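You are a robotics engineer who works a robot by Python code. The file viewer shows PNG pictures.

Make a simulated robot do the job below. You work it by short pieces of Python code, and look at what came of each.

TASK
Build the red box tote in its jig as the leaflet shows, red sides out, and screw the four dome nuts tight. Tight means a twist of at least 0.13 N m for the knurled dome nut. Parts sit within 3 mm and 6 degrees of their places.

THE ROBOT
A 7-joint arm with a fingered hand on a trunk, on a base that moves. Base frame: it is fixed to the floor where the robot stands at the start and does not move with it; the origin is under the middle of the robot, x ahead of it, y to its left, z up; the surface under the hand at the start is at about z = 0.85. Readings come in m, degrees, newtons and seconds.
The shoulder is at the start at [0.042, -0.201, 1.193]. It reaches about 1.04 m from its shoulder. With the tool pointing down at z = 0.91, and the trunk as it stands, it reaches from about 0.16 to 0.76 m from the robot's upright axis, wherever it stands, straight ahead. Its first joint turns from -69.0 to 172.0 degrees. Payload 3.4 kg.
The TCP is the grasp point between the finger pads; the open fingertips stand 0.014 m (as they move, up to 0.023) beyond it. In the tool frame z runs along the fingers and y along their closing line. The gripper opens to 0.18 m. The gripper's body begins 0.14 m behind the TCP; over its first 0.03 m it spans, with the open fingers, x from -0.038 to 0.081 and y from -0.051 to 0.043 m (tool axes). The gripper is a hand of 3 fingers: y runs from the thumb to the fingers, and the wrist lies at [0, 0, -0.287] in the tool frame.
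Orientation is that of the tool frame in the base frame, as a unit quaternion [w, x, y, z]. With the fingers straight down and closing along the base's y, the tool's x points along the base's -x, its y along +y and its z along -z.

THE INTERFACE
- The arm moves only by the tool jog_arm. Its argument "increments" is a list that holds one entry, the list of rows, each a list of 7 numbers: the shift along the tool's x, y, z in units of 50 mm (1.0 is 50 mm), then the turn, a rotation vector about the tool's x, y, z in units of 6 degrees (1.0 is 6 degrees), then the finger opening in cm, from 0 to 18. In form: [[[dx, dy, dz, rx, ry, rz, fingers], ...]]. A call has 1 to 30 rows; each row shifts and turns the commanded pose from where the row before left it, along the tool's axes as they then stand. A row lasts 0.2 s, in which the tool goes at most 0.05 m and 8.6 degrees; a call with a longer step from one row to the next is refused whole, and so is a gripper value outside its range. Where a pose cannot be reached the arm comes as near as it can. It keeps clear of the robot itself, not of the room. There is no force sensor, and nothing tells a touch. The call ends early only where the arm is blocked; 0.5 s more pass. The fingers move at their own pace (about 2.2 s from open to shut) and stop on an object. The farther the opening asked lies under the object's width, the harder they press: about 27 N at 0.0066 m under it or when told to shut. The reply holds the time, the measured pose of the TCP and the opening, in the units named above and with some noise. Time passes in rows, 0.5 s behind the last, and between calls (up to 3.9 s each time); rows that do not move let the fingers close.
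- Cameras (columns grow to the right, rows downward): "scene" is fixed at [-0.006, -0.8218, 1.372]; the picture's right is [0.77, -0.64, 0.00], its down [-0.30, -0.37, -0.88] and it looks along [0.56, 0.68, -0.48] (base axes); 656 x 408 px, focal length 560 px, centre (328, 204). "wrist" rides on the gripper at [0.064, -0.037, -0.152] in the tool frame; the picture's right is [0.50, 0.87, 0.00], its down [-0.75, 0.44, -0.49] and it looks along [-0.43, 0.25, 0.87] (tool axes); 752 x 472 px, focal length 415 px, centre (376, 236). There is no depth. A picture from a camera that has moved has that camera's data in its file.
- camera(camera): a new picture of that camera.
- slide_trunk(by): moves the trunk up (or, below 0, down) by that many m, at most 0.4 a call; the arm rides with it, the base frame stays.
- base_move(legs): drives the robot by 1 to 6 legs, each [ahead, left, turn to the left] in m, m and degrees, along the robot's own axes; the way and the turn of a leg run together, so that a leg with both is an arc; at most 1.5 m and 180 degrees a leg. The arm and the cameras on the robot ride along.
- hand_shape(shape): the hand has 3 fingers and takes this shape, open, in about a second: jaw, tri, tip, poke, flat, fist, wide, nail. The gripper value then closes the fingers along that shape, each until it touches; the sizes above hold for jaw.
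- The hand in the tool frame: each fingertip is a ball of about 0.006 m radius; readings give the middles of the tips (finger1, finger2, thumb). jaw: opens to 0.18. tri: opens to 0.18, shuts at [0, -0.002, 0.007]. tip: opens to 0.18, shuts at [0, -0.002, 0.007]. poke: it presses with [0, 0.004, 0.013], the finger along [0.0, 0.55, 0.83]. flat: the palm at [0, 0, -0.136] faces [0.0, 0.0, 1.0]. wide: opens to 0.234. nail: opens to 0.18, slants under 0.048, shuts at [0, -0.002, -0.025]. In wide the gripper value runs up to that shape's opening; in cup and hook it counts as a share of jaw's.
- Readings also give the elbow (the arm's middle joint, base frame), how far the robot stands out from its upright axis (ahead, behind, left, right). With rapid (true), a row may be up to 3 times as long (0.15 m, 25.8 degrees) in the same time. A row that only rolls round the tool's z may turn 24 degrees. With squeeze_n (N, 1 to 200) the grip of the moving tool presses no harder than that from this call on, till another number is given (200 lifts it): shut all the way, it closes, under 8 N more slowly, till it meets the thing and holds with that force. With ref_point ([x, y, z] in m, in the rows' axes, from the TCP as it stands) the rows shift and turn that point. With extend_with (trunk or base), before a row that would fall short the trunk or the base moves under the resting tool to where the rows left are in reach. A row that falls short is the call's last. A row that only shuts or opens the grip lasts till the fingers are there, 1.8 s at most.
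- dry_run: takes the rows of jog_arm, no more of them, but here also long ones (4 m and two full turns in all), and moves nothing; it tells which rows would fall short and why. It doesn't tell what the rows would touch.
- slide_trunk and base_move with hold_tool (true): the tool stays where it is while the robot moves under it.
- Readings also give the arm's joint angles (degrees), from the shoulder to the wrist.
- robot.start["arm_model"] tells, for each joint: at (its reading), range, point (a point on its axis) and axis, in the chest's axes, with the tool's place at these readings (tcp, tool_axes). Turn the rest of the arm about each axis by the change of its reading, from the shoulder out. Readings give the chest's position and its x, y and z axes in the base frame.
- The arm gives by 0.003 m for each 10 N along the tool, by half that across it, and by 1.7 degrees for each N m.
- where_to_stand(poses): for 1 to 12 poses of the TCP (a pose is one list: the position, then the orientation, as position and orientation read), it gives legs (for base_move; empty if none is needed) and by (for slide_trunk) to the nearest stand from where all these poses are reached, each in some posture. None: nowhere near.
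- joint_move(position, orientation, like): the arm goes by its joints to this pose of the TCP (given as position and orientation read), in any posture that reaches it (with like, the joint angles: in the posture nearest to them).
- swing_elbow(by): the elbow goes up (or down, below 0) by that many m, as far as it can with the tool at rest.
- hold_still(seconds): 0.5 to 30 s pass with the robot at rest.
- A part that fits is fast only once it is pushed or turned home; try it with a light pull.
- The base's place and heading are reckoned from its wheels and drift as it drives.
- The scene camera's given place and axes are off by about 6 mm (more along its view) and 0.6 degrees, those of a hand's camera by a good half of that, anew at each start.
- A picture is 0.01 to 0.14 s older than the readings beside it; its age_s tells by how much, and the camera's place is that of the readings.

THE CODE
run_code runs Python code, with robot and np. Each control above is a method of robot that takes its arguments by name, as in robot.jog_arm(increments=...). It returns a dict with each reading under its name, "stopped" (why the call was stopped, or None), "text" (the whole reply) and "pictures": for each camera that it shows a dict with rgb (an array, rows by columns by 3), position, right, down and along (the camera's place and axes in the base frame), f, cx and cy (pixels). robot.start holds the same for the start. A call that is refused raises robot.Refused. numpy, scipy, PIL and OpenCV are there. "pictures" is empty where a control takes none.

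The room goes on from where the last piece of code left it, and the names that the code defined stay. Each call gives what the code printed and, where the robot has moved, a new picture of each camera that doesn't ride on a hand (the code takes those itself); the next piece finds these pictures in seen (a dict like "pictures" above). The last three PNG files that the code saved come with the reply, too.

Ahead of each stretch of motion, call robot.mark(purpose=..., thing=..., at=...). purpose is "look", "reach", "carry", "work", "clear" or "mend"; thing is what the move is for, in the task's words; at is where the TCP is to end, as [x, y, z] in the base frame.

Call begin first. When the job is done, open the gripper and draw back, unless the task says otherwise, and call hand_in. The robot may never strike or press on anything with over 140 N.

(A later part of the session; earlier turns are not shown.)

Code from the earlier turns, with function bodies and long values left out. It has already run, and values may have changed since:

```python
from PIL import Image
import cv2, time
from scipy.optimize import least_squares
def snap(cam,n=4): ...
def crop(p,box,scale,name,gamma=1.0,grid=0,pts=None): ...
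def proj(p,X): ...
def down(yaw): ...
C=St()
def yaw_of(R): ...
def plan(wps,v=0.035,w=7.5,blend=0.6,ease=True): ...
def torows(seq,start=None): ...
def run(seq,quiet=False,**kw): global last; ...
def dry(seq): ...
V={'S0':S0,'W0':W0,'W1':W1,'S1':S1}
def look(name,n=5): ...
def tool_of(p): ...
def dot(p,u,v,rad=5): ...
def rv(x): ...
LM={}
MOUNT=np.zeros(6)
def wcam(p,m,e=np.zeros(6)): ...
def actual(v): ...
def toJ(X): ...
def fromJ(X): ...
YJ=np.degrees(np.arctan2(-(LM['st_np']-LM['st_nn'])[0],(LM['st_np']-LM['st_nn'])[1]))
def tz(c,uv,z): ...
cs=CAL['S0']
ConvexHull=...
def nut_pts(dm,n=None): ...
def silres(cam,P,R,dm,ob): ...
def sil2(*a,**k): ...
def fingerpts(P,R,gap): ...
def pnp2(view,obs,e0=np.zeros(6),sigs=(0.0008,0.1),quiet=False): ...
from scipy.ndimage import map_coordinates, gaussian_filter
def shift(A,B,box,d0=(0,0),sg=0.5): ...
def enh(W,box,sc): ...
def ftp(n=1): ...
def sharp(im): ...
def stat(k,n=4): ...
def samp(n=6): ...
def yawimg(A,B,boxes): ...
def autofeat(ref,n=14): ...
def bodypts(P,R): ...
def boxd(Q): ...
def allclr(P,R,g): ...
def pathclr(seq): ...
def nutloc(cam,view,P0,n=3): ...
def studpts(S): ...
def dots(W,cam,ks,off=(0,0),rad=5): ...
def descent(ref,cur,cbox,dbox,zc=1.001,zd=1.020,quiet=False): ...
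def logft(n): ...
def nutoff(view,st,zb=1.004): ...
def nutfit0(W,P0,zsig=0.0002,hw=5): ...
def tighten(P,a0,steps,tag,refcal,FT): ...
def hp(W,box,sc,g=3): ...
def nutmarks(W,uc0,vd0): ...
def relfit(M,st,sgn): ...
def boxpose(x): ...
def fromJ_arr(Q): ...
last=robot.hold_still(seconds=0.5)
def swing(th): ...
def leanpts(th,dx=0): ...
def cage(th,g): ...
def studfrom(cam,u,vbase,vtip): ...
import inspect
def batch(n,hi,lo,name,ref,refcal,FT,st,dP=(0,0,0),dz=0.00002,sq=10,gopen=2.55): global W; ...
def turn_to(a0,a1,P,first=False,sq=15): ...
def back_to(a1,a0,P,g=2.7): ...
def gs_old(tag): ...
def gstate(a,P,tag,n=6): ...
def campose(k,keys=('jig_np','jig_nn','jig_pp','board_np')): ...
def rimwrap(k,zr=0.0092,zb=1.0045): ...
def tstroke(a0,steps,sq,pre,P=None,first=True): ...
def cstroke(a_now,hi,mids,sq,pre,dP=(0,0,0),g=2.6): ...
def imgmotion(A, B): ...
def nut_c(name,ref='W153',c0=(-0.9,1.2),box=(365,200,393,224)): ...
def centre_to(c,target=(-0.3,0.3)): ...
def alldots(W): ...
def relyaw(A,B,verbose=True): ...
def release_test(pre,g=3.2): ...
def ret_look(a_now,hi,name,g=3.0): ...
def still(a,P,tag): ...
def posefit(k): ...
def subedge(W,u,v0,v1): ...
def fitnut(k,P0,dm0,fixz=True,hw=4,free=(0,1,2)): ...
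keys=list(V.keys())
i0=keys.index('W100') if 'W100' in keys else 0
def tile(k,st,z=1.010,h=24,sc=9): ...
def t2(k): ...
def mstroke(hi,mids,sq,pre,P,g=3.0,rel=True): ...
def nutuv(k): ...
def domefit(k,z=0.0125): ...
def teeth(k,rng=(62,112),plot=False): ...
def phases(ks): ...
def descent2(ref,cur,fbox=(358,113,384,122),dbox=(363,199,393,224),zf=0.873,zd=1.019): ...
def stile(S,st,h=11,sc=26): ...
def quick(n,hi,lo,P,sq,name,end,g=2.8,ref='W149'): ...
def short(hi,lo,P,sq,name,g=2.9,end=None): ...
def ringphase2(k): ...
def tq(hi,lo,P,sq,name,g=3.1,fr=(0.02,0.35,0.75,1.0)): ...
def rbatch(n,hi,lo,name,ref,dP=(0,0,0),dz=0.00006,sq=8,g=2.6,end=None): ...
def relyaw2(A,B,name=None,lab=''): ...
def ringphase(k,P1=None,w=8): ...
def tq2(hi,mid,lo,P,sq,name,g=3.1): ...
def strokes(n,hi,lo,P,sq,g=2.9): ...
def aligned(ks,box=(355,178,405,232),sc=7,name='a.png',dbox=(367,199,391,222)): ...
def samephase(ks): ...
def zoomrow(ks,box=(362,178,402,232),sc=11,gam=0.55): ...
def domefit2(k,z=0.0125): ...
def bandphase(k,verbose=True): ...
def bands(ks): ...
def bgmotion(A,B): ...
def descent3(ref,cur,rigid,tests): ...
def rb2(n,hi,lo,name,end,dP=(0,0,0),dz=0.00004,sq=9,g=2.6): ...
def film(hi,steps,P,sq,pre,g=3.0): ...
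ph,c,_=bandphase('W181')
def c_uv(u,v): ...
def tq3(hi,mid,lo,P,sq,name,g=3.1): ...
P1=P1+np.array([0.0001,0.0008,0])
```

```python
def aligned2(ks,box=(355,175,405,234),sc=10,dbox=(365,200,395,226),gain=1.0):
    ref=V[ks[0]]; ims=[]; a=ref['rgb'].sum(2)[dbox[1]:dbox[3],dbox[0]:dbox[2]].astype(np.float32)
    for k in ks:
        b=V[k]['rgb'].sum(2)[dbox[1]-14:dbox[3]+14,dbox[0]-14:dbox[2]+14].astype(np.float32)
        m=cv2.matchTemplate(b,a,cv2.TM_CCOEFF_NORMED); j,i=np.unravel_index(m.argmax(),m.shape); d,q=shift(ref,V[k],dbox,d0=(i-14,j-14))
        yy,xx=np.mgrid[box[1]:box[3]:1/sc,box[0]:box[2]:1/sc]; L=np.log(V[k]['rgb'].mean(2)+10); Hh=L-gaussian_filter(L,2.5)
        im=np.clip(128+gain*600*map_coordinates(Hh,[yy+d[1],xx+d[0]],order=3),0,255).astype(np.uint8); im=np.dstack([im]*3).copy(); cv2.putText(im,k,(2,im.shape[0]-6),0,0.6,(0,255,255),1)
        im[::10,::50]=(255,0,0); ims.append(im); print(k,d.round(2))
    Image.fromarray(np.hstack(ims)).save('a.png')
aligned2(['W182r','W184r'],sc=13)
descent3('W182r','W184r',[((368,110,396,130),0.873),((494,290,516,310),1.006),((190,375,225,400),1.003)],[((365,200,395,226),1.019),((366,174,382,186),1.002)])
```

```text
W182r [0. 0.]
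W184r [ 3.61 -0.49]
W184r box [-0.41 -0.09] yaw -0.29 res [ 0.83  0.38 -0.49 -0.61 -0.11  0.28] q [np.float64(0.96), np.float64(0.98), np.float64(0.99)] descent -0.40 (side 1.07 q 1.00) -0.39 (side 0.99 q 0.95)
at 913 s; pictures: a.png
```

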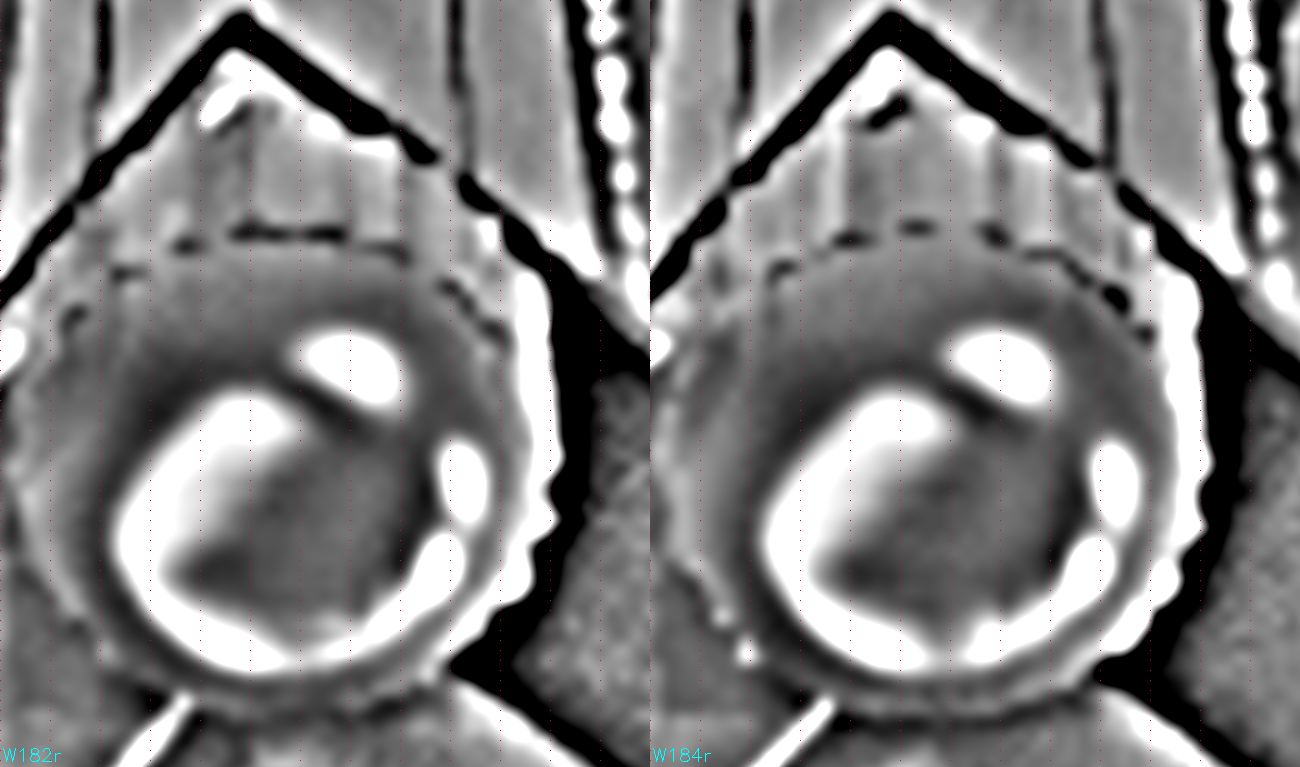

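```python
tq3(124,98,92,P1+np.array([-0.0002,0.0002,0]),13,'W185'); aligned2(['W184r','W185r'],sc=13)
Image.fromarray(np.hstack([crop(V[k],(352,172,410,238),7.5,'t.png',0.6,5) for k in ('W185f','W185g','W185r')])).save('b.png')
```

```text
W185f psi 98.0 lag 0.35 0.41 err [ 3.   0.8 -1.6] R 10.8 centre [1.2 1.5] gaps [137. 129.  93.] side [-4.9 -4.4  0.4] j7+psi 125.2
W185g psi 92.0 lag 0.27 0.29 err [ 1.6 -1.6 -1.4] R 10.5 centre [-1.6  1.2] gaps [128. 149.  83.] side [-2.8 -3.4  0.4] j7+psi 125.1
  release dq [ 0.  -0.1  0.   0.2 -0.2 -0.1  0.4] rad [22.5 22.6 20.5]  5000 dP [ 0.02  1.8  -0.25] drot [-0.042 -0.187 -0.151] mad 1.15 -> twist 0.16 Nm
W184r [-0.  0.]
W185r [-0.17 -1.12]
at 918 s; pictures: scene, a.png, t.png, b.png
```

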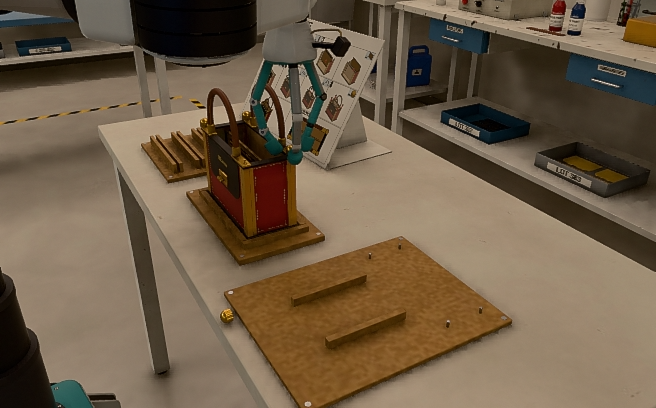

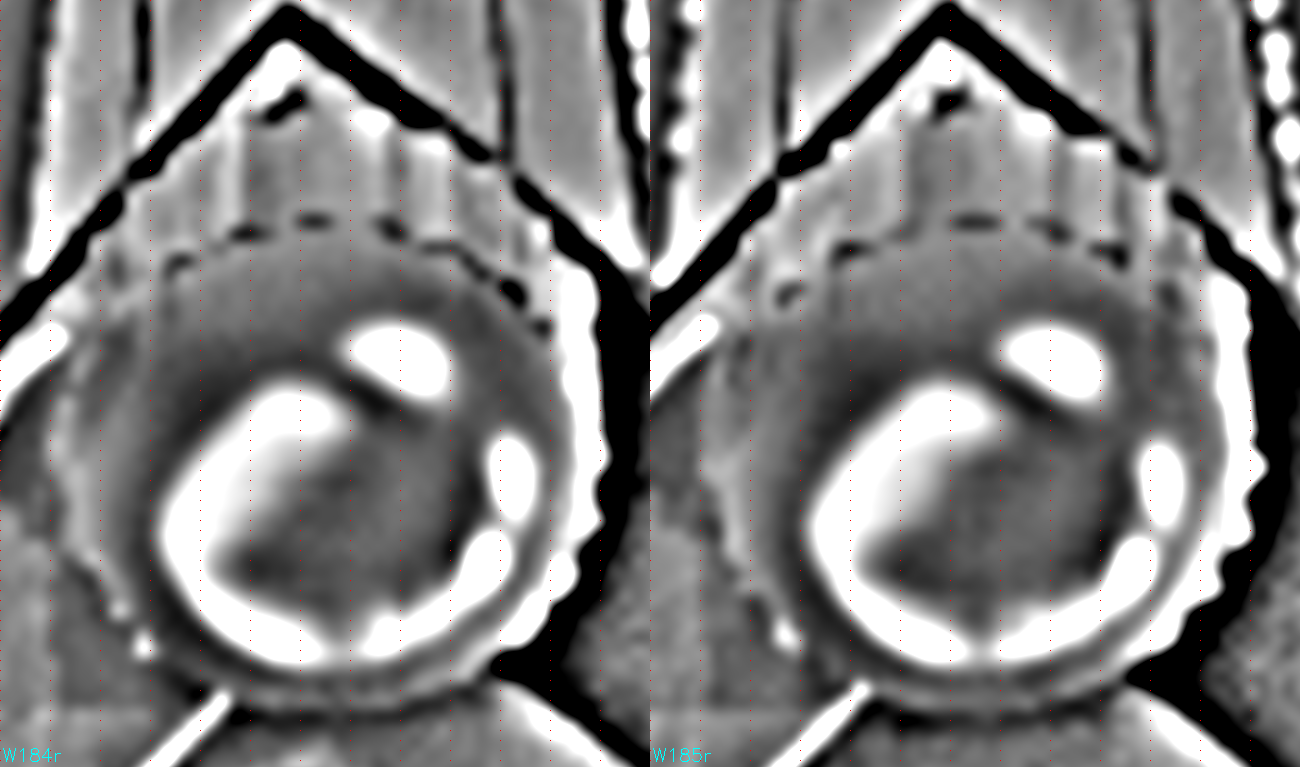

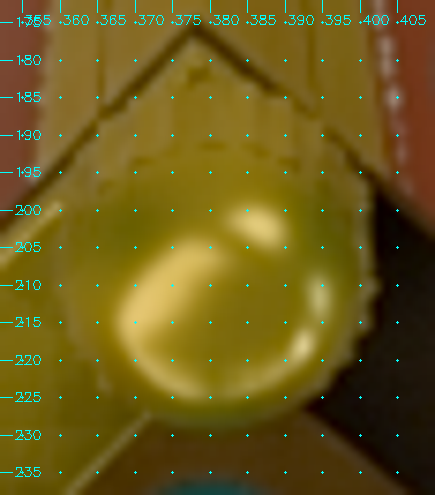

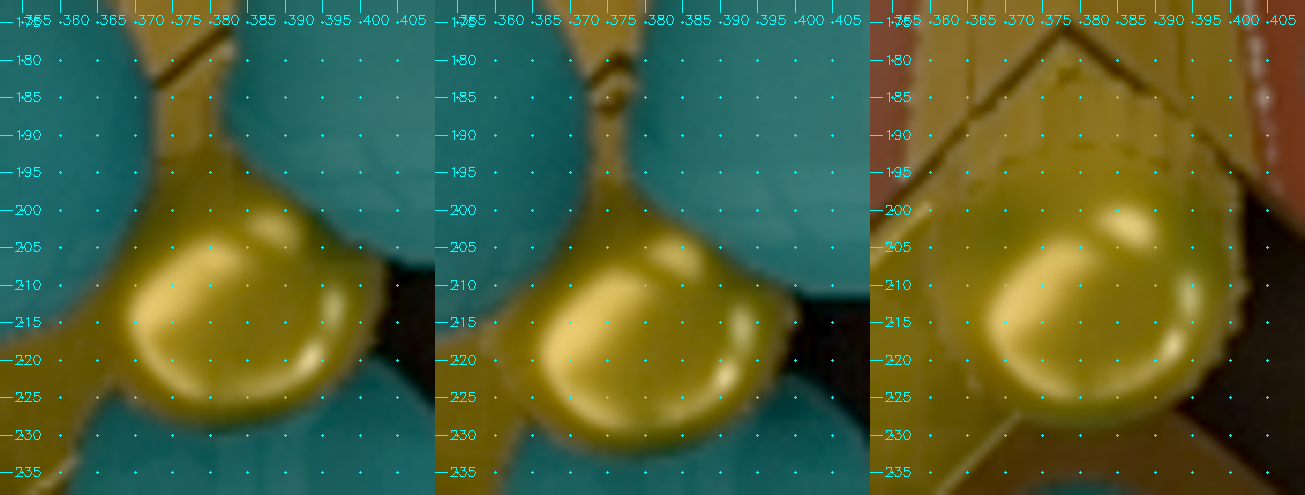

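```python
XD=np.array([0.29,-0.27,0.858]); L=[]
for k in keys[keys.index('W90') if 'W90' in keys else i0:]+[k for k in V if k not in keys]:
    W=V[k]
    if 'rgb' not in W or W['rgb'].shape[1]!=752: continue
    c=wcam(W,MOUNT); d=XD-c['position']
    if d@c['along']<0.03: continue
    u,v=proj(c,XD)
    if 20<u<732 and 20<v<452:
        px=W['rgb'][int(v)-3:int(v)+4,int(u)-3:int(u)+4].reshape(-1,3).mean(0)
        L.append((k,int(u),int(v),int(np.linalg.norm(d)*1000),int(np.degrees(np.arctan2(-d[1],-d[0]))),int(np.degrees(np.arcsin(-d[2]/np.linalg.norm(d)))),px.round()))
for l in L: print(*l)
```

```text
W99 526 298 459 23 47 [77. 62. 38.]
W100 529 310 447 23 46 [74. 52. 19.]
W101 531 313 443 23 45 [72. 52. 24.]
W103 533 314 442 23 45 [77. 58. 29.]
W104 532 317 441 23 45 [72. 48. 11.]
W105 547 309 439 23 45 [70. 49. 18.]
W106 564 298 438 22 46 [48. 51. 29.]
W107 543 310 439 23 45 [69. 48. 15.]
W108 547 313 440 23 45 [84. 67. 40.]
T0 608 267 430 20 46 [21. 66. 59.]
T1 608 269 430 20 46 [59. 68. 62.]
T2 637 238 425 19 47 [79. 59. 30.]
T3 664 206 419 18 48 [84. 67. 39.]
T4 686 167 412 16 49 [76. 57. 26.]
T5 706 126 406 15 50 [74. 51. 12.]
H0 706 126 406 15 50 [71. 49. 12.]
H1 706 126 406 15 50 [71. 46.  5.]
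H2 705 125 406 15 50 [74. 52. 15.]
H3 703 126 405 15 50 [70. 48. 11.]
H4 702 126 405 15 50 [70. 49. 14.]
R0 707 121 405 16 50 [73. 55. 26.]
K0 603 272 431 20 46 [20. 62. 56.]
U0 604 269 432 20 46 [21. 64. 58.]
U1 625 244 426 18 47 [82. 57. 21.]
U2 652 214 421 18 48 [75. 51. 13.]
U3 679 173 413 16 49 [78. 60. 32.]
U4 698 129 408 16 50 [79. 64. 40.]
U5 698 129 408 16 50 [72. 54. 25.]
U6 701 132 406 15 50 [69. 45.  4.]
W113 383 433 588 53 35 [10. 53. 49.]
W114 384 444 578 53 33 [62. 63. 54.]
W115 383 446 574 53 33 [50. 62. 53.]
W116 388 448 571 52 33 [61. 60. 50.]
W117 388 448 572 53 33 [65. 62. 52.]
W120 511 433 568 49 33 [54. 32.  4.]
V0 561 423 567 48 33 [15. 61. 56.]
W121 561 423 567 48 33 [15. 62. 57.]
W122 513 435 567 49 33 [56. 33.  4.]
X0 521 430 561 49 33 [58. 35.  6.]
X1 570 413 558 48 33 [14. 59. 53.]
X2 614 392 555 47 34 [20. 71. 66.]
X3 665 370 548 45 34 [12.  7.  2.]
X4 709 338 543 45 35 [13.  8.  4.]
X4b 709 338 543 45 35 [14.  8.  4.]
X5 713 334 543 45 35 [14.  8.  4.]
Y0 508 431 563 49 33 [58. 35.  3.]
Y0b 508 431 563 49 33 [60. 36.  3.]
Y1 508 432 566 49 33 [61. 38.  4.]
Y2 527 424 563 49 33 [53. 27.  6.]
Y3 552 419 563 48 33 [46. 43. 28.]
Y4 578 410 560 48 33 [11. 61. 55.]
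Y5 599 404 558 47 34 [18. 70. 64.]
W130 598 403 558 47 34 [51. 68. 61.]
W131 597 394 561 44 31 [63. 66. 57.]
W132 591 383 571 40 26 [43. 58. 49.]
W135 505 432 563 49 33 [30. 16.  2.]
Z0 504 432 565 49 33 [39. 22.  2.]
Z0b 504 432 565 49 33 [39. 22.  2.]
Z1 537 423 564 49 33 [54. 32.  3.]
Z2 572 413 560 48 34 [14. 60. 54.]
Z3 607 399 557 47 34 [19. 68. 63.]
Z4 645 377 553 45 34 [16.  7.  1.]
W140 644 374 554 45 34 [12.  7.  3.]
W141 592 385 591 47 35 [13. 63. 57.]
W142 215 260 532 74 51 [106.  95.  71.]
W143 180 261 515 68 49 [97. 87. 67.]
W144 143 421 337 84 31 [55. 52. 43.]
W145 141 424 337 84 31 [55. 54. 46.]
G3b 92 348 526 72 36 [68. 71. 70.]
G3e 80 337 523 72 36 [103.  97.  87.]
G43 68 330 522 73 36 [112. 107.  98.]
G501 90 342 525 72 36 [123. 116. 102.]
G511 90 344 526 72 36 [122. 117. 106.]
G521 90 347 526 72 36 [92. 86. 71.]
R0a 90 347 526 72 36 [92. 85. 71.]
R0b 91 348 526 72 36 [64. 68. 67.]
G61 61 324 521 73 36 [114. 110. 100.]
G62 84 344 526 72 36 [114. 105.  88.]
R1a 84 344 526 72 36 [119. 110.  92.]
R1b 87 344 526 72 36 [69. 72. 69.]
G801 60 328 521 73 36 [118. 113. 101.]
G80r 62 327 521 73 36 [113. 107.  96.]
G811 61 326 522 73 36 [107. 102.  90.]
G81r 62 327 521 73 36 [120. 112.  97.]
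G821 59 326 521 73 36 [121. 115. 104.]
G82r 61 326 520 73 36 [111. 105.  92.]
G901 61 329 522 73 36 [116. 112. 103.]
G90r 63 327 520 73 36 [112. 107.  97.]
G911 60 329 523 73 36 [113. 108.  98.]
G91r 63 328 522 73 36 [117. 110.  95.]
W164g 107 360 533 72 36 [63. 67. 65.]
W164r 110 359 530 72 36 [72. 73. 68.]
W165g 80 339 524 73 36 [112. 103.  82.]
W165r 84 339 525 73 36 [68. 71. 70.]
W166g 78 330 521 73 36 [123. 118. 107.]
W166r 72 332 523 73 36 [97. 91. 78.]
W174 29 325 543 61 35 [56. 27.  5.]
W180 592 276 431 20 46 [20. 61. 55.]
W181 721 68 399 14 51 [64. 41.  4.]
W182f 697 136 408 15 50 [71. 54. 26.]
W182g 711 98 402 15 51 [74. 61. 40.]
W182r 713 99 402 15 51 [66. 45. 11.]
W183 722 76 400 15 51 [67. 45.  9.]
W184f 713 103 401 14 50 [68. 43.  3.]
W184r 715 101 403 15 50 [70. 45.  3.]
W185f 693 147 411 16 49 [72. 50. 13.]
W185g 704 116 405 15 50 [73. 47.  3.]
W185r 707 115 405 15 50 [71. 45.  1.]
at 918 s; pictures: none, as the robot has not moved
```

```python
def dt(k,h=26,sc=8):
    c=wcam(V[k],MOUNT); u,v=proj(c,XD); u=int(np.clip(u,h,752-h)); v=int(np.clip(v,h,472-h))
    a=crop(V[k],(u-h,v-h,u+h,v+h),sc,'t.png',0.6,10); cv2.putText(a,k,(5,a.shape[0]-8),0,0.6,(255,255,255),2); return a
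S=snap('scene',12); V['S185']=S
sc_=crop(S,(213,303,239,329),16,'t.png',0.6,5)
Image.fromarray(np.vstack([np.hstack([dt(k) for k in ('W185r','W104','W142')]),np.hstack([dt('W143'),dt('G82r'),sc_])])).save('a.png')
```

```text
at 918 s; pictures: t.png, a.png
```

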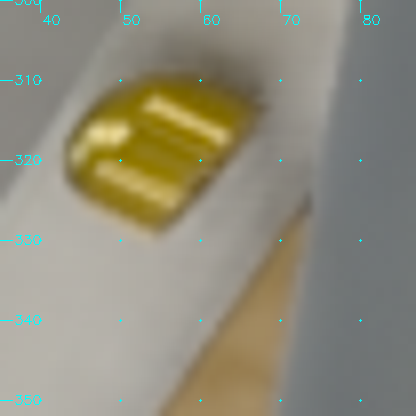

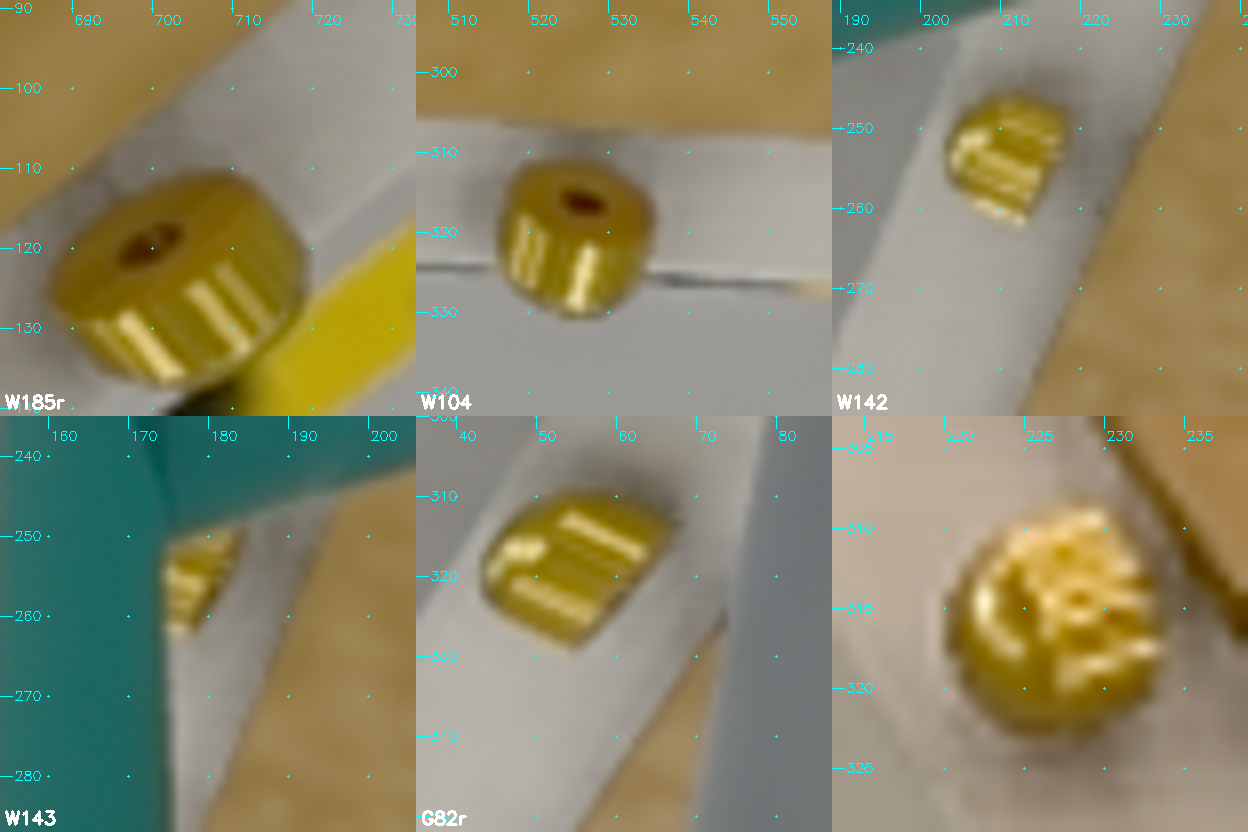

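```python
ks=['W185r','W184r','W104','W142','G82r','G90r']; cams={}
for k in ks:
    c,n=posefit(k); cams[k]=c; print(k,n,list(alldots(V[k])))
def Raxis(az): 
    a=np.array([-np.cos(az),-np.sin(az),0]); x=np.array([0,0,1.]); return np.c_[x,np.cross(a,x),a]   # nut z (base->dome) = a ; az = direction the hole faces
y=np.array([0.296,-0.27,0.8579,np.radians(-10),0.0095,0.006])
for it in range(4):
    dm=[0.0088,y[4],y[5],0.0084]; obs={k:sil2(V[k],cams[k],y[:3],Raxis(y[3]),dm,hw=6 if it==0 else 3 if it==1 else 2,n=36) for k in ks}
    f=lambda y: np.r_[np.concatenate([silres(cams[k],y[:3],Raxis(y[3]),[0.0088,y[4],y[5],0.0084],obs[k]) for k in ks])/0.5,(y[2]-0.8579)/0.001]
    s=least_squares(f,y,x_scale=[.001,.001,.001,.05,.001,.001],loss='soft_l1',max_nfev=15); y=s.x
print('base centre',y[:3],'J',toJ(y[:3]),'hole az',np.degrees(y[3]),'band',y[4],'dome',y[5],'mad',np.median(np.abs(s.fun))*0.5)
yD=y.copy(); ims=[]
for k in ks:
    U=proj(cams[k],y[:3]+nut_pts([0.0088,y[4],y[5],0.0084])@Raxis(y[3]).T); u,v=U.mean(0).astype(int); u=min(u,726)
    ims.append(crop(V[k],(u-26,v-26,u+26,v+26),8,'t.png',0.6,10,np.vstack([U[ConvexHull(U).vertices][::3],U[:72:6]])))
Image.fromarray(np.vstack([np.hstack(ims[:3]),np.hstack(ims[3:])])).save('a.png')
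for k,uv in (('W104',(540,325.7)),('W104',(508,324.3)),('W142',(196,262)),('W142',(204,242)),('G82r',(41,313)),('G82r',(47,303))): print('table edge',toJ(tz(cams[k],np.array(uv,float),0.8491)))
for k,uv in (('W104',(540,307.5)),('W104',(508,306)),('W142',(222,265)),('G82r',(65,336))): print('board edge',toJ(tz(cams[k],np.array(uv,float),0.859)),toJ(tz(cams[k],np.array(uv,float),0.8491)))
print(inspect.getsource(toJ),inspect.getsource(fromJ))
```

```text
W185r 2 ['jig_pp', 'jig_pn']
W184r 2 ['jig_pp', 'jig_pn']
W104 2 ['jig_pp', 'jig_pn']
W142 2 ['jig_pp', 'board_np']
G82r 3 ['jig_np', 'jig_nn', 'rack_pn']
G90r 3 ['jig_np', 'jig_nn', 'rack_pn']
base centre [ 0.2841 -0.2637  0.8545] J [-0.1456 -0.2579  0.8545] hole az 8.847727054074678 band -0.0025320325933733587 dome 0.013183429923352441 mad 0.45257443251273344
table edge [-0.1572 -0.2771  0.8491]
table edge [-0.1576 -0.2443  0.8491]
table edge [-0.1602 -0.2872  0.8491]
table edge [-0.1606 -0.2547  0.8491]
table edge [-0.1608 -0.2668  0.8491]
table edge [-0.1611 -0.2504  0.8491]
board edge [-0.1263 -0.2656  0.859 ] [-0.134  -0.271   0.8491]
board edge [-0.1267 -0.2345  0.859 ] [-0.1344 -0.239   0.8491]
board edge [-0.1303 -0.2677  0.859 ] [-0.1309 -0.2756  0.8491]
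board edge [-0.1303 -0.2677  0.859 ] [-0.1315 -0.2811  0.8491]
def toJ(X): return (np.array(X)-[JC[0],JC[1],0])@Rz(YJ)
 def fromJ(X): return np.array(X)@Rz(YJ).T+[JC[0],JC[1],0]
at 918 s; pictures: t.png, a.png
```

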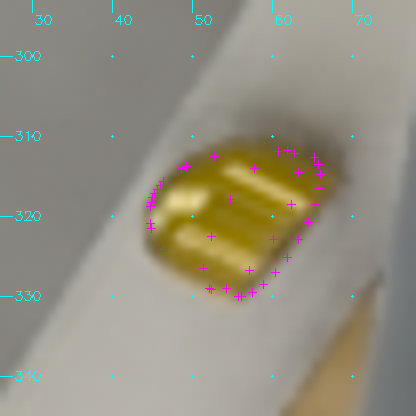

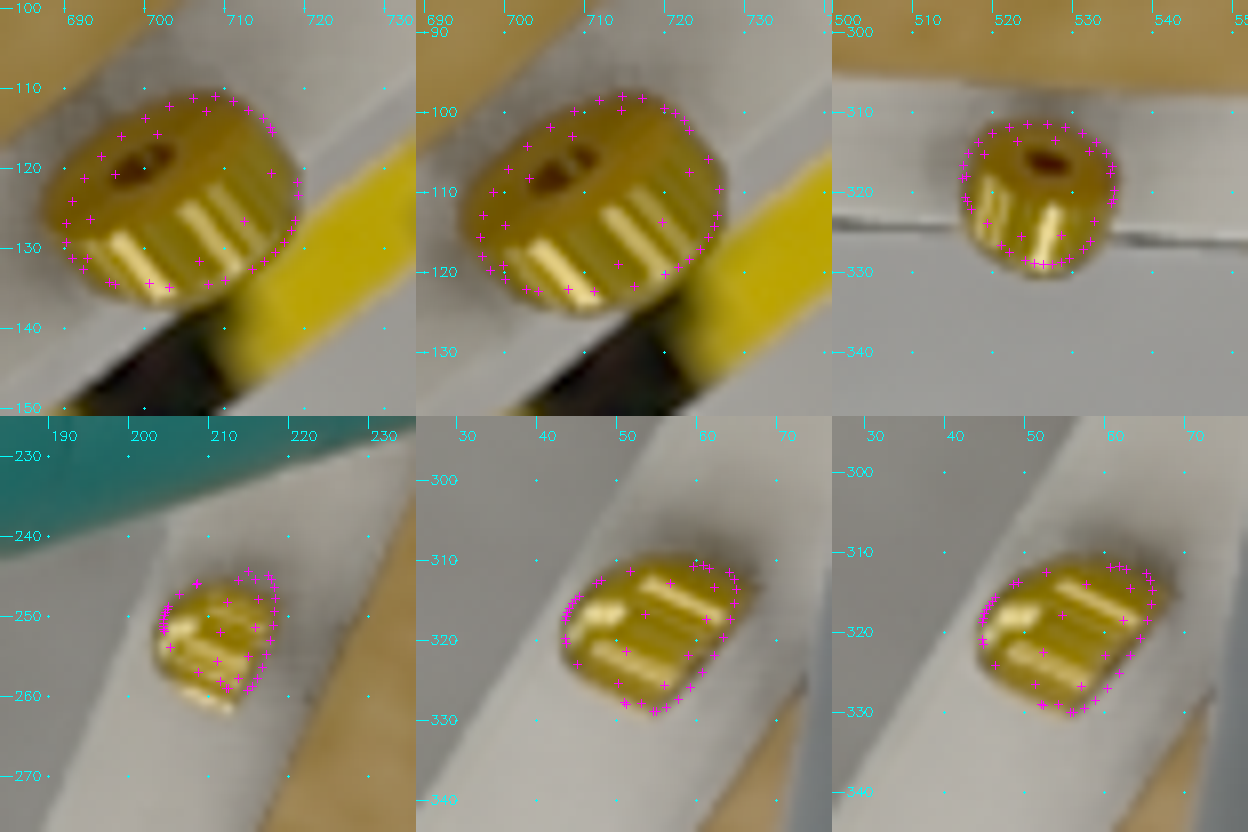

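```python
cams={}
for k in ('W185r','W184r','W104','W142'):
    c=wcam(V[k],MOUNT); ob=[(kk,uv,0.3) for kk,uv in alldots(V[k]).items() if kk!='board_np']
    u,v=proj(c,LM['board_np']); uv=np.array(dot(V[k],u,v,7)); print(k,(u,v),uv); ob.append(('board_np',uv,0.15))
    cams[k]=pnp2(k,ob,sigs=(0.002,0.3))
HO={'W185r':(699.5,119.7),'W184r':(707.7,107),'W104':(527,316.3),'W142':(215.7,255)}
s=least_squares(lambda X: np.concatenate([proj(cams[k],X)-uv for k,uv in HO.items()]),[0.29,-0.27,0.858],x_scale=0.001); XB=s.x; print('hole',XB,toJ(XB),s.fun.round(1))
for nm,k,uv in (('end1','W142',(218.7,248)),('end2','W142',(212.7,262)),('tip','W142',(203.3,253)),('e1','W185r',(686.7,126)),('e2','W185r',(712.5,112)),('e1','W104',(516.5,315)),('e2','W104',(535.5,318))):
    print(nm,k,(toJ(tz(cams[k],np.array(uv,float),XB[2]))*1000).round(1))
for k,uv in (('W104',(540,325.7)),('W104',(508,324.3)),('W142',(196,262)),('W142',(204,242))): print('table edge',toJ(tz(cams[k],np.array(uv,float),0.8491)))
for k,uv in (('W104',(540,307.5)),('W104',(508,306)),('W142',(222,265))): print('board edge',toJ(tz(cams[k],np.array(uv,float),0.859)))
print(toJ(LM['board_np']),toJ(LM['board_nn']),toJ(LM['jig_nn']),toJ(LM['jig_pn']),toJ(LM['st_nn']))
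```

```text
W185r (np.float64(631.9548686250639), np.float64(153.62128227787804)) [635.22 156.88]
W185r e [-2.9327 -0.5337 -2.9005] [ 0.2245 -0.8856  0.2649] res [-0.7 -0.3  0.5  9.7  0.  -0.5]
W184r (np.float64(638.7466223980283), np.float64(143.22700482936267)) [638.32 142.78]
W184r e [-1.367   0.7323 -1.518 ] [-0.1633  0.0412  0.072 ] res [-0.4 -0.6  0.1  2.1  0.1 -0.3]
W104 (np.float64(482.28930706314884), np.float64(301.72724948980857)) [481.73 308.6 ]
W104 e [-2.0814 -0.8372 -3.2066] [ 0.1635 -1.2495  0.5175] res [-0.1 -0.4 -0.5 16.   0.4 -0.4]
W142 (np.float64(244.5964148147627), np.float64(232.75535485599593)) [245.7  231.34]
W142 e [-0.2372 -0.883   0.9319] [-0.1278  0.0298 -0.071 ] res [ 0.  0. -0.  0.]
hole [ 0.2882 -0.267   0.8489] [-0.141  -0.2605  0.8489] [ 2.8  1.1 -3.1 -3.5 -0.3  4.4  2.6 -2.6]
end1 W142 [-142.6 -254.2  848.9]
end2 W142 [-142.4 -277.2  848.9]
tip W142 [-156.5 -270.3  848.9]
e1 W185r [-136.  -250.7  848.9]
e2 W185r [-140.3 -268.7  848.9]
e1 W104 [-134.8 -248.8  848.9]
e2 W104 [-136.9 -268.2  848.9]
table edge [-0.1458 -0.2751  0.8491]
table edge [-0.1468 -0.2431  0.8491]
table edge [-0.1602 -0.2873  0.8491]
table edge [-0.1607 -0.2547  0.8491]
board edge [-0.1164 -0.2638  0.859 ]
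board edge [-0.1173 -0.2335  0.859 ]
board edge [-0.1304 -0.2677  0.859 ]
[-0.1222 -0.2096  0.8591] [-0.1221 -0.4549  0.8593] [-0.0716 -0.1318  0.861 ] [ 0.0711 -0.1318  0.861 ] [-0.041  -0.0975  1.0108]
at 918 s; pictures: none, as the robot has not moved
```

```python
Image.fromarray(np.hstack([crop(V['W185r'],(610,135,650,175),10,'t.png',0.6,5),crop(V['W184r'],(618,122,658,162),10,'t.png',0.6,5),crop(V['W104'],(460,282,500,322),10,'t.png',0.6,5)])).save('a.png')
```

```text
at 918 s; pictures: t.png, a.png
```

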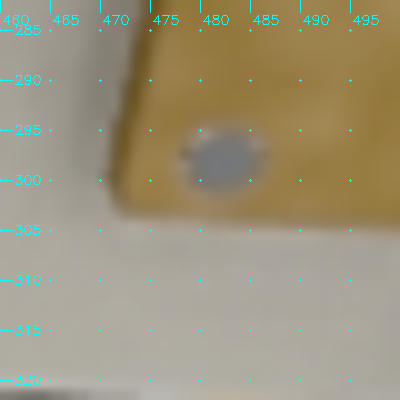

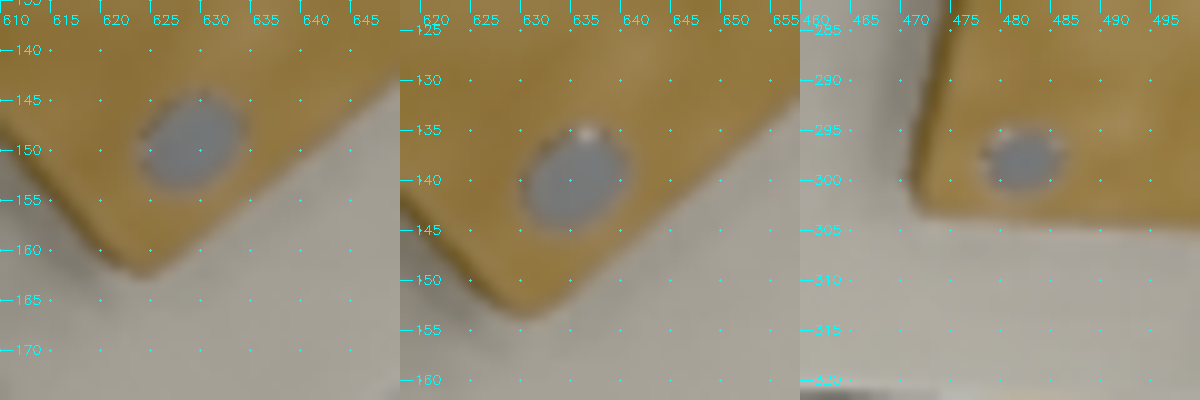

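```python
for k,uv in (('W185r',(629.1,149.3)),('W184r',(635.5,139.9)),('W104',(482.3,298))):
    ob=[(kk,u_,0.3) for kk,u_ in alldots(V[k]).items() if kk!='board_np']+[('board_np',np.array(uv),0.2)]; cams[k]=pnp2(k,ob,sigs=(0.002,0.3))
s=least_squares(lambda X: np.concatenate([proj(cams[k],X)-uv for k,uv in HO.items()]),[0.29,-0.27,0.858],x_scale=0.001); XB=s.x; print('hole',XB,toJ(XB),s.fun.round(1))
for nm,k,uv in (('end1','W142',(218.7,248)),('end2','W142',(212.7,262)),('tip','W142',(203.3,253)),('e1','W185r',(686.7,126)),('e2','W185r',(712.5,112)),('e1','W104',(516.5,315)),('e2','W104',(535.5,318))):
    print(nm,k,(toJ(tz(cams[k],np.array(uv,float),XB[2]))*1000).round(1))
for k,uv in (('W104',(540,325.7)),('W104',(508,324.3)),('W142',(196,262)),('W142',(204,242))): print('table edge',toJ(tz(cams[k],np.array(uv,float),0.8491)))
for k,uv in (('W104',(540,307.5)),('W104',(508,306)),('W142',(222,265))): print('board edge',toJ(tz(cams[k],np.array(uv,float),0.859)))
ims=[]; yD=np.r_[XB,np.radians(YJ)]
for k in ('W185r','W104','W142'):
    U=proj(cams[k],XB+nut_pts([0.009,0.0095,0.0065,0.0084])@Raxis(yD[3]).T); u,v=U.mean(0).astype(int); u=min(u,726)
    ims.append(crop(V[k],(u-26,v-26,u+26,v+26),8,'t.png',0.6,10,np.vstack([U[ConvexHull(U).vertices][::3],U[:72:6]])))
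Image.fromarray(np.hstack(ims)).save('a.png')
```

```text
W185r e [1.2944 2.4894 0.7259] [-0.3974  0.9708 -0.0282] res [ 0.3 -0.1 -0.5 -0.2  0.1  0.3]
W184r e [ 0.7257  1.5442 -0.0714] [-0.3452  0.8845 -0.0574] res [ 0.5 -0.  -0.5 -0.5  0.   0.4]
W104 e [1.3656 1.0619 0.7641] [-0.2272  0.8732 -0.122 ] res [ 0.1  0.1 -0.1 -0.6 -0.1  0.4]
hole [ 0.2879 -0.2644  0.8593] [-0.1417 -0.258   0.8593] [ 0.2 -0.1 -0.2  0.  -0.2 -0.  -0.2  0.2]
end1 W142 [-141.7 -246.5  859.3]
end2 W142 [-141.5 -268.9  859.3]
tip W142 [-155.3 -262.2  859.3]
e1 W185r [-138.9 -249.   859.3]
e2 W185r [-143.6 -267.3  859.3]
e1 W104 [-140.8 -247.4  859.3]
e2 W104 [-143.3 -267.2  859.3]
table edge [-0.1619 -0.2803  0.8491]
table edge [-0.1622 -0.2467  0.8491]
table edge [-0.1602 -0.2873  0.8491]
table edge [-0.1607 -0.2547  0.8491]
board edge [-0.1301 -0.2682  0.859 ]
board edge [-0.1303 -0.2366  0.859 ]
board edge [-0.1304 -0.2677  0.859 ]
at 918 s; pictures: t.png, a.png
```

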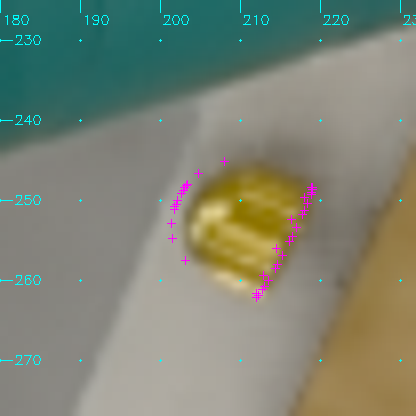

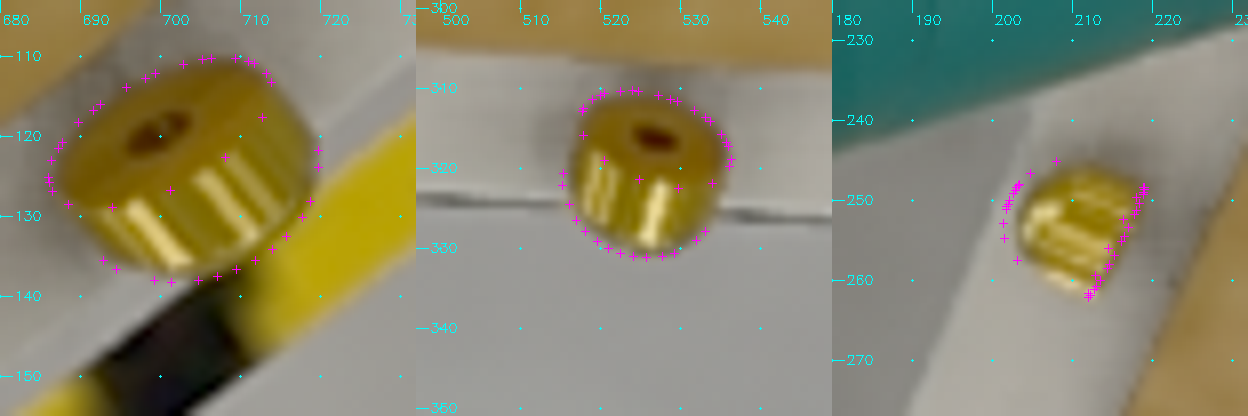

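```python
Jp=lambda x,y,z: fromJ([x/1000,y/1000,z])
for uv in ((293,304),(368,280),(327,347),(407,317)): print('bar',(toJ(tz(cs,np.array(uv,float),0.859))*1000).round())
P0=C.P.copy(); PD=Jp(-150,-258,0.8665); psiD=270+YJ
wps=[(P0+[0,-0.004,0.05],down(97),3.1),(Jp(15,-165,1.072),down(130),3.1),(Jp(-105,-243,1.0),down(212),3.1),(PD+[0,0,0.062],down(psiD-6),3.1),(PD+[0,0,0.028],down(psiD),3.0,0.02)]
seq=plan(wps,v=0.04,w=8.3,blend=0.5); NUTS_ON=['st_np','st_pp']; pathclr(seq); dry(seq)
def tiltR(A,T):
    """hole side (fingers' side, tool +y) toward base azimuth A, hand tilted by T so that the wrist goes that way"""
    R=down(A-90); n=np.array([-np.sin(np.radians(A)),np.cos(np.radians(A)),0]); return rv(np.radians(T)*n)@R
for A in (YJ-90,YJ-110):
    R=tiltR(A,60); PS=Jp(-105,-232,0.878); print(A,'tool z',R[:,2].round(2),'tool y',R[:,1].round(2),'lowest finger',fingerpts(PS,R,1.6)[:,2].min(),'body',bodypts(PS,R)[:,2].min())
    rows=torows([seq[-1],(PD+[0,0,0.05],down(psiD),0),((PD+PS)/2+[0,0,0.05],tiltR((A+YJ)/2,30),0),(PS+[0,0,0.02],R,0),(PS,R,0)][0:])
    rows=torows([(seq[8][0],seq[8][1],3),(seq[16][0],seq[16][1],3),seq[-1],(PD+[0,0,0.05],down(psiD),0),((PD+PS)/2+[0,0,0.05],tiltR((A+YJ)/2,30),0),(PS+[0,0,0.02],R,0),(PS,R,0)])
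    print(robot.dry_run(increments=[rows])['text'])
```

```text
bar [ -54. -282.  859.]
bar [  73. -286.  859.]
bar [ -56. -383.  859.]
bar [  72. -386.  859.]
[ 0.4954 -0.1389  1.0419] 94 3.1 [ 22.  31. 162.  93. 178.]
[ 0.4921 -0.1461  1.0662] 100 3.1 [ 35.  56. 181. 118. 203.]
[ 0.4838 -0.1598  1.0703] 108 3.1 [ 50.  60. 200. 128. 207.]
[ 0.4745 -0.1746  1.071 ] 116 3.1 [ 60.  63. 212. 135. 207.]
[ 0.4652 -0.1892  1.0714] 124 3.1 [ 68.  69. 221. 144. 208.]
[ 0.4547 -0.2008  1.0694] 132 3.1 [ 74.  73. 228. 150. 206.]
[ 0.4418 -0.2073  1.0629] 140 3.1 [ 78.  73. 231. 151. 201.]
[ 0.4286 -0.2129  1.0557] 149 3.1 [ 86.  72. 236. 149. 195.]
[ 0.4154 -0.2185  1.0485] 157 3.1 [ 86.  72. 238. 147. 189.]
[ 0.4022 -0.2241  1.0413] 165 3.1 [ 87.  72. 241. 144. 182.]
[ 0.389  -0.2297  1.0341] 173 3.1 [ 92.  72. 247. 136. 175.]
[ 0.3758 -0.2353  1.0269] -179 3.1 [103.  77. 255. 132. 167.]
[ 0.3626 -0.2408  1.0196] -170 3.1 [117.  88. 266. 126. 160.]
[ 0.3494 -0.2464  1.0124] -162 3.1 [135. 103. 279. 118. 153.]
[ 0.3363 -0.2519  1.0051] -154 3.1 [154. 121. 294. 116. 147.]
[ 0.3245 -0.256   0.9955] -146 3.1 [164. 126. 309. 119. 142.]
[ 0.3149 -0.2578  0.9821] -138 3.1 [159. 123. 312. 125. 138.]
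[ 0.3057 -0.2591  0.9681] -129 3.1 [155. 118. 307. 131. 131.]
[ 0.2965 -0.2605  0.9541] -121 3.1 [154. 115. 303. 137. 130.]
[ 0.2874 -0.2618  0.94  ] -113 3.1 [155. 115. 302. 147. 135.]
[ 0.2809 -0.2628  0.9244] -106 3.1 [158. 119. 302. 158. 140.]
[ 0.2798 -0.2629  0.906 ] -102 3.0 [160. 120. 303. 162. 139.]
[ 0.2797 -0.263   0.8945] -100 3.0 [162. 120. 304. 164. 139.]
23 rows: every row is in reach
fingertips at the last pose, as now bent (base frame): [[0.296, -0.247, 0.886], [0.291, -0.284, 0.886], [0.261, -0.26, 0.886]]
-100.08457702133728 tool z [ 0.15  0.85 -0.5 ] tool y [-0.09 -0.49 -0.87] lowest finger 0.868437822173509 body 0.9096209160621401
every row is in reach
fingertips at the last pose, as now bent (base frame): [[0.35, -0.248, 0.864], [0.312, -0.242, 0.863], [0.334, -0.229, 0.892]]
-120.08457702133728 tool z [ 0.43  0.75 -0.5 ] tool y [-0.25 -0.43 -0.87] lowest finger 0.868437822173509 body 0.9096209160621401
every row is in reach
fingertips at the last pose, as now bent (base frame): [[0.348, -0.255, 0.864], [0.314, -0.236, 0.863], [0.339, -0.231, 0.892]]
at 918 s; pictures: scene
```

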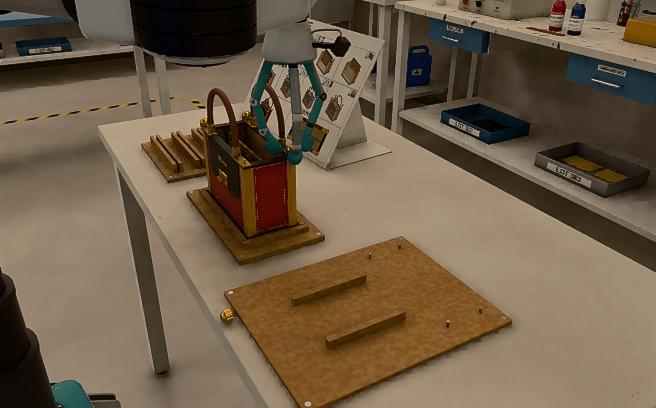

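```python
robot.mark(purpose="reach",thing="dome nut",at=[float(x) for x in PD])
run(seq); look('W190',3); W=look('W190',6); c=wcam(W,MOUNT)
U=proj(c,XB+nut_pts([0.0088,0.0088,0.006,0.0084])@Raxis(np.radians(YJ)).T); print(U.mean(0), alldots(W), proj(c,LM['board_np']))
u,v=U.mean(0).astype(int)
crop(W,(0,0,752,472),1.8,'b.png',0.7); crop(W,(u-45,v-45,u+45,v+45),10,'a.png',0.6,5,np.vstack([U[ConvexHull(U).vertices][::3],U[:72:6]]));
```

```text
t 923.3 P [ 0.2813 -0.264   0.8935] err mm [ 1.6 -1.  -1. ] rot err [0.09 0.07 0.11] yaw -100.0 gap 0.0322 q [74.4, 102.5, -98.5, 121.9, -100.5, 67.7, -149.0] stopped None
[370.9446 179.6695] {} [482.254  123.6812]
at 923 s; pictures: scene, b.png, a.png
```

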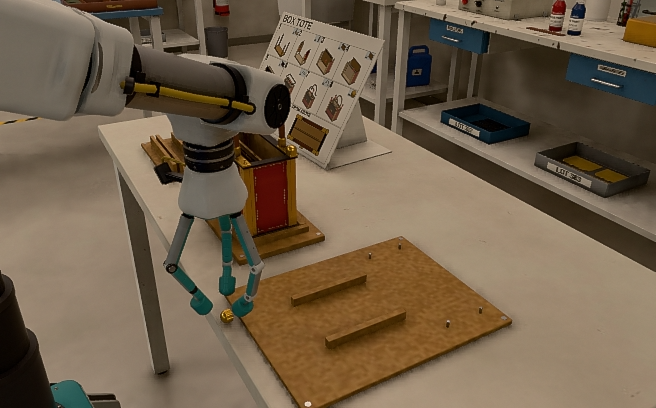

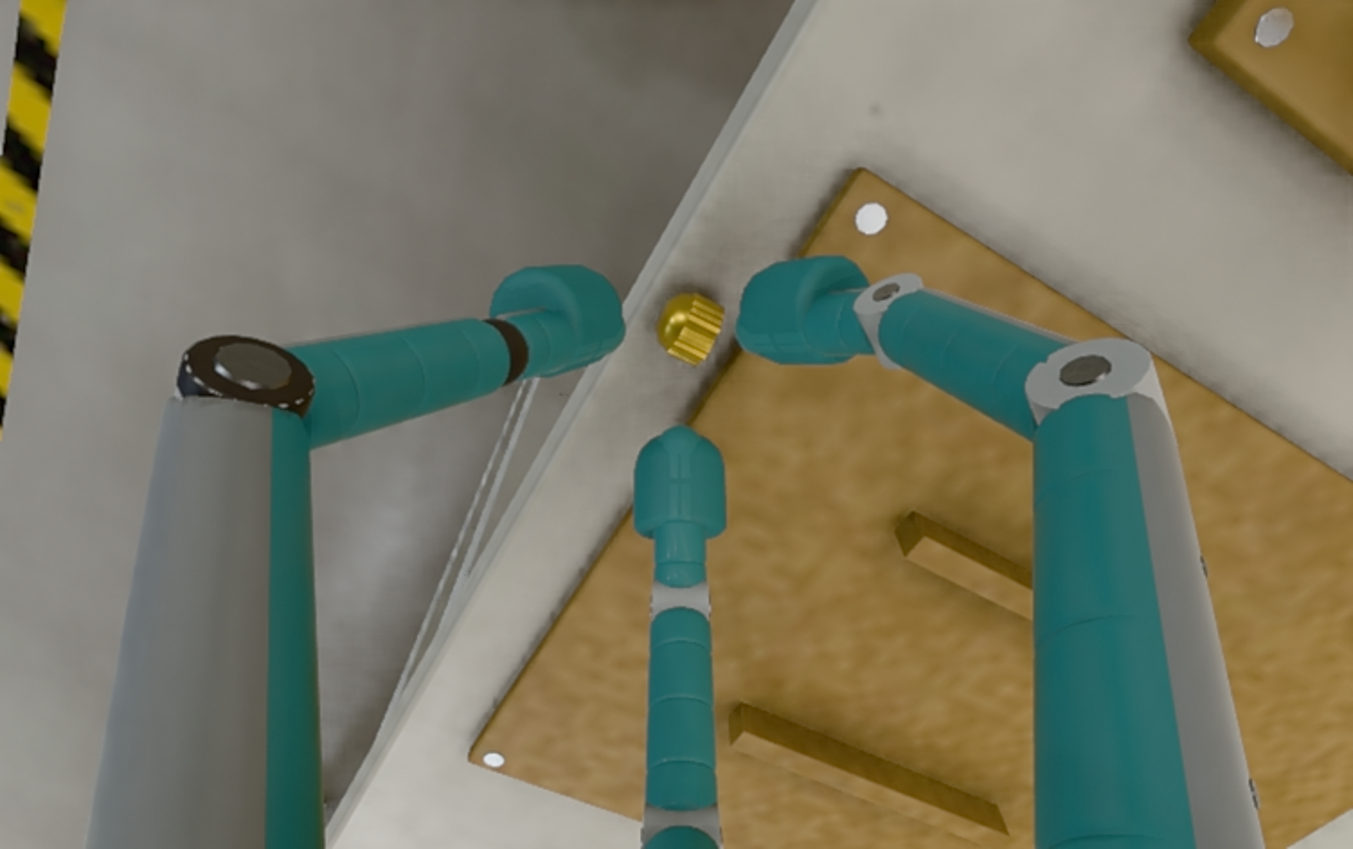

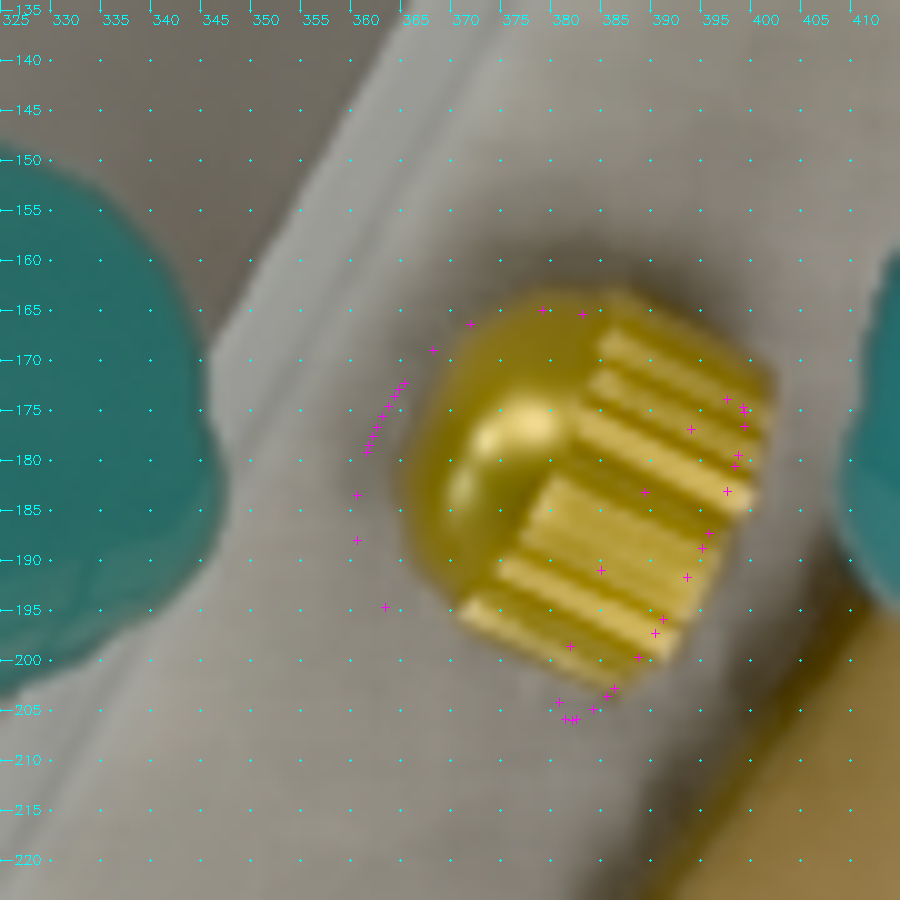

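```python
ob=[('board_np',np.array(dot(W,484,121.3,12)),0.3),('board_nn',np.array(dot(W,274.5,422.5,7)),0.3),('jig_nn',np.array(dot(W,707.7,15,13)),0.5)]; print(ob)
c=pnp2('W190',ob,sigs=(0.002,0.3)); Pa,Ra=actual('W190'); print('tcp-cmd',(Pa-C.P)*1000,'tcp-read',(Pa-np.array(last['position']))*1000)
DM2=[0.0088,0.0087,0.0062,0.0084]
for cam,nm in ((c,'dots'),(wcam(W,MOUNT),'readings')):
    y=np.r_[tz(cam,np.array([394.7,187.7]),0.8579),np.radians(YJ)]
    for it in range(3):
        o=sil2(W,cam,y[:3],Raxis(y[3]),DM2,hw=3 if it==0 else 2,n=48)
        s=least_squares(lambda y: np.r_[silres(cam,y[:3],Raxis(y[3]),DM2,o)/0.4,(y[2]-0.8579)/0.0002],y,x_scale=[.001,.001,.001,.05],loss='soft_l1',max_nfev=15); y=s.x
    Pt=Pa if nm=='dots' else tool_of(W)[0]
    print(nm,'base centre J',(toJ(y[:3])*1000).round(1),'hole az',np.degrees(y[3]).round(1),'mad',np.median(np.abs(s.fun))*0.4,'rel tcp J',((toJ(y[:3])-toJ(Pt))*1000).round(1))
    if nm=='dots':
        yN=y.copy(); U=proj(cam,y[:3]+nut_pts(DM2)@Raxis(y[3]).T); crop(W,(345,145,420,220),10,'a.png',0.6,5,np.vstack([U[ConvexHull(U).vertices][::3],U[72:144:6]]))
for uv in ((375,135),(348,175),(325,216)): print('table top edge',(toJ(tz(c,np.array(uv,float),0.8491))*1000).round(1))
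for uv in ((392,223),(411,195)): print('board top edge',(toJ(tz(c,np.array(uv,float),0.859))*1000).round(1))
```

```text
[('board_np', array([484.28, 121.61]), 0.3), ('board_nn', array([274.35, 422.85]), 0.3), ('jig_nn', array([707.21,  16.2 ]), 0.5)]
W190 e [-1.1435 -0.3946  2.3674] [-0.5607  0.1775 -0.1707] res [ 0.5  0.5 -0.4 -0.  -0.4 -0.7]
tcp-cmd [ 0.069  -0.5894  0.3178] tcp-read [-1.4927  0.4591  1.3178]
dots base centre J [-140.1 -259.3  854. ] hole az -7.3 mad 0.29244868088903786 rel tcp J [  9.7  -0.8 -40.8]
readings base centre J [-139.  -258.3  851.7] hole az -7.2 mad 0.2699311010619567 rel tcp J [  9.8  -0.3 -40.8]
table top edge [-160.9 -242.2  849.1]
table top edge [-162.7 -267.1  849.1]
table top edge [-162.5 -294.1  849.1]
board top edge [-131.8 -275.3  859. ]
board top edge [-131.7 -257.1  859. ]
at 923 s; pictures: a.png
```

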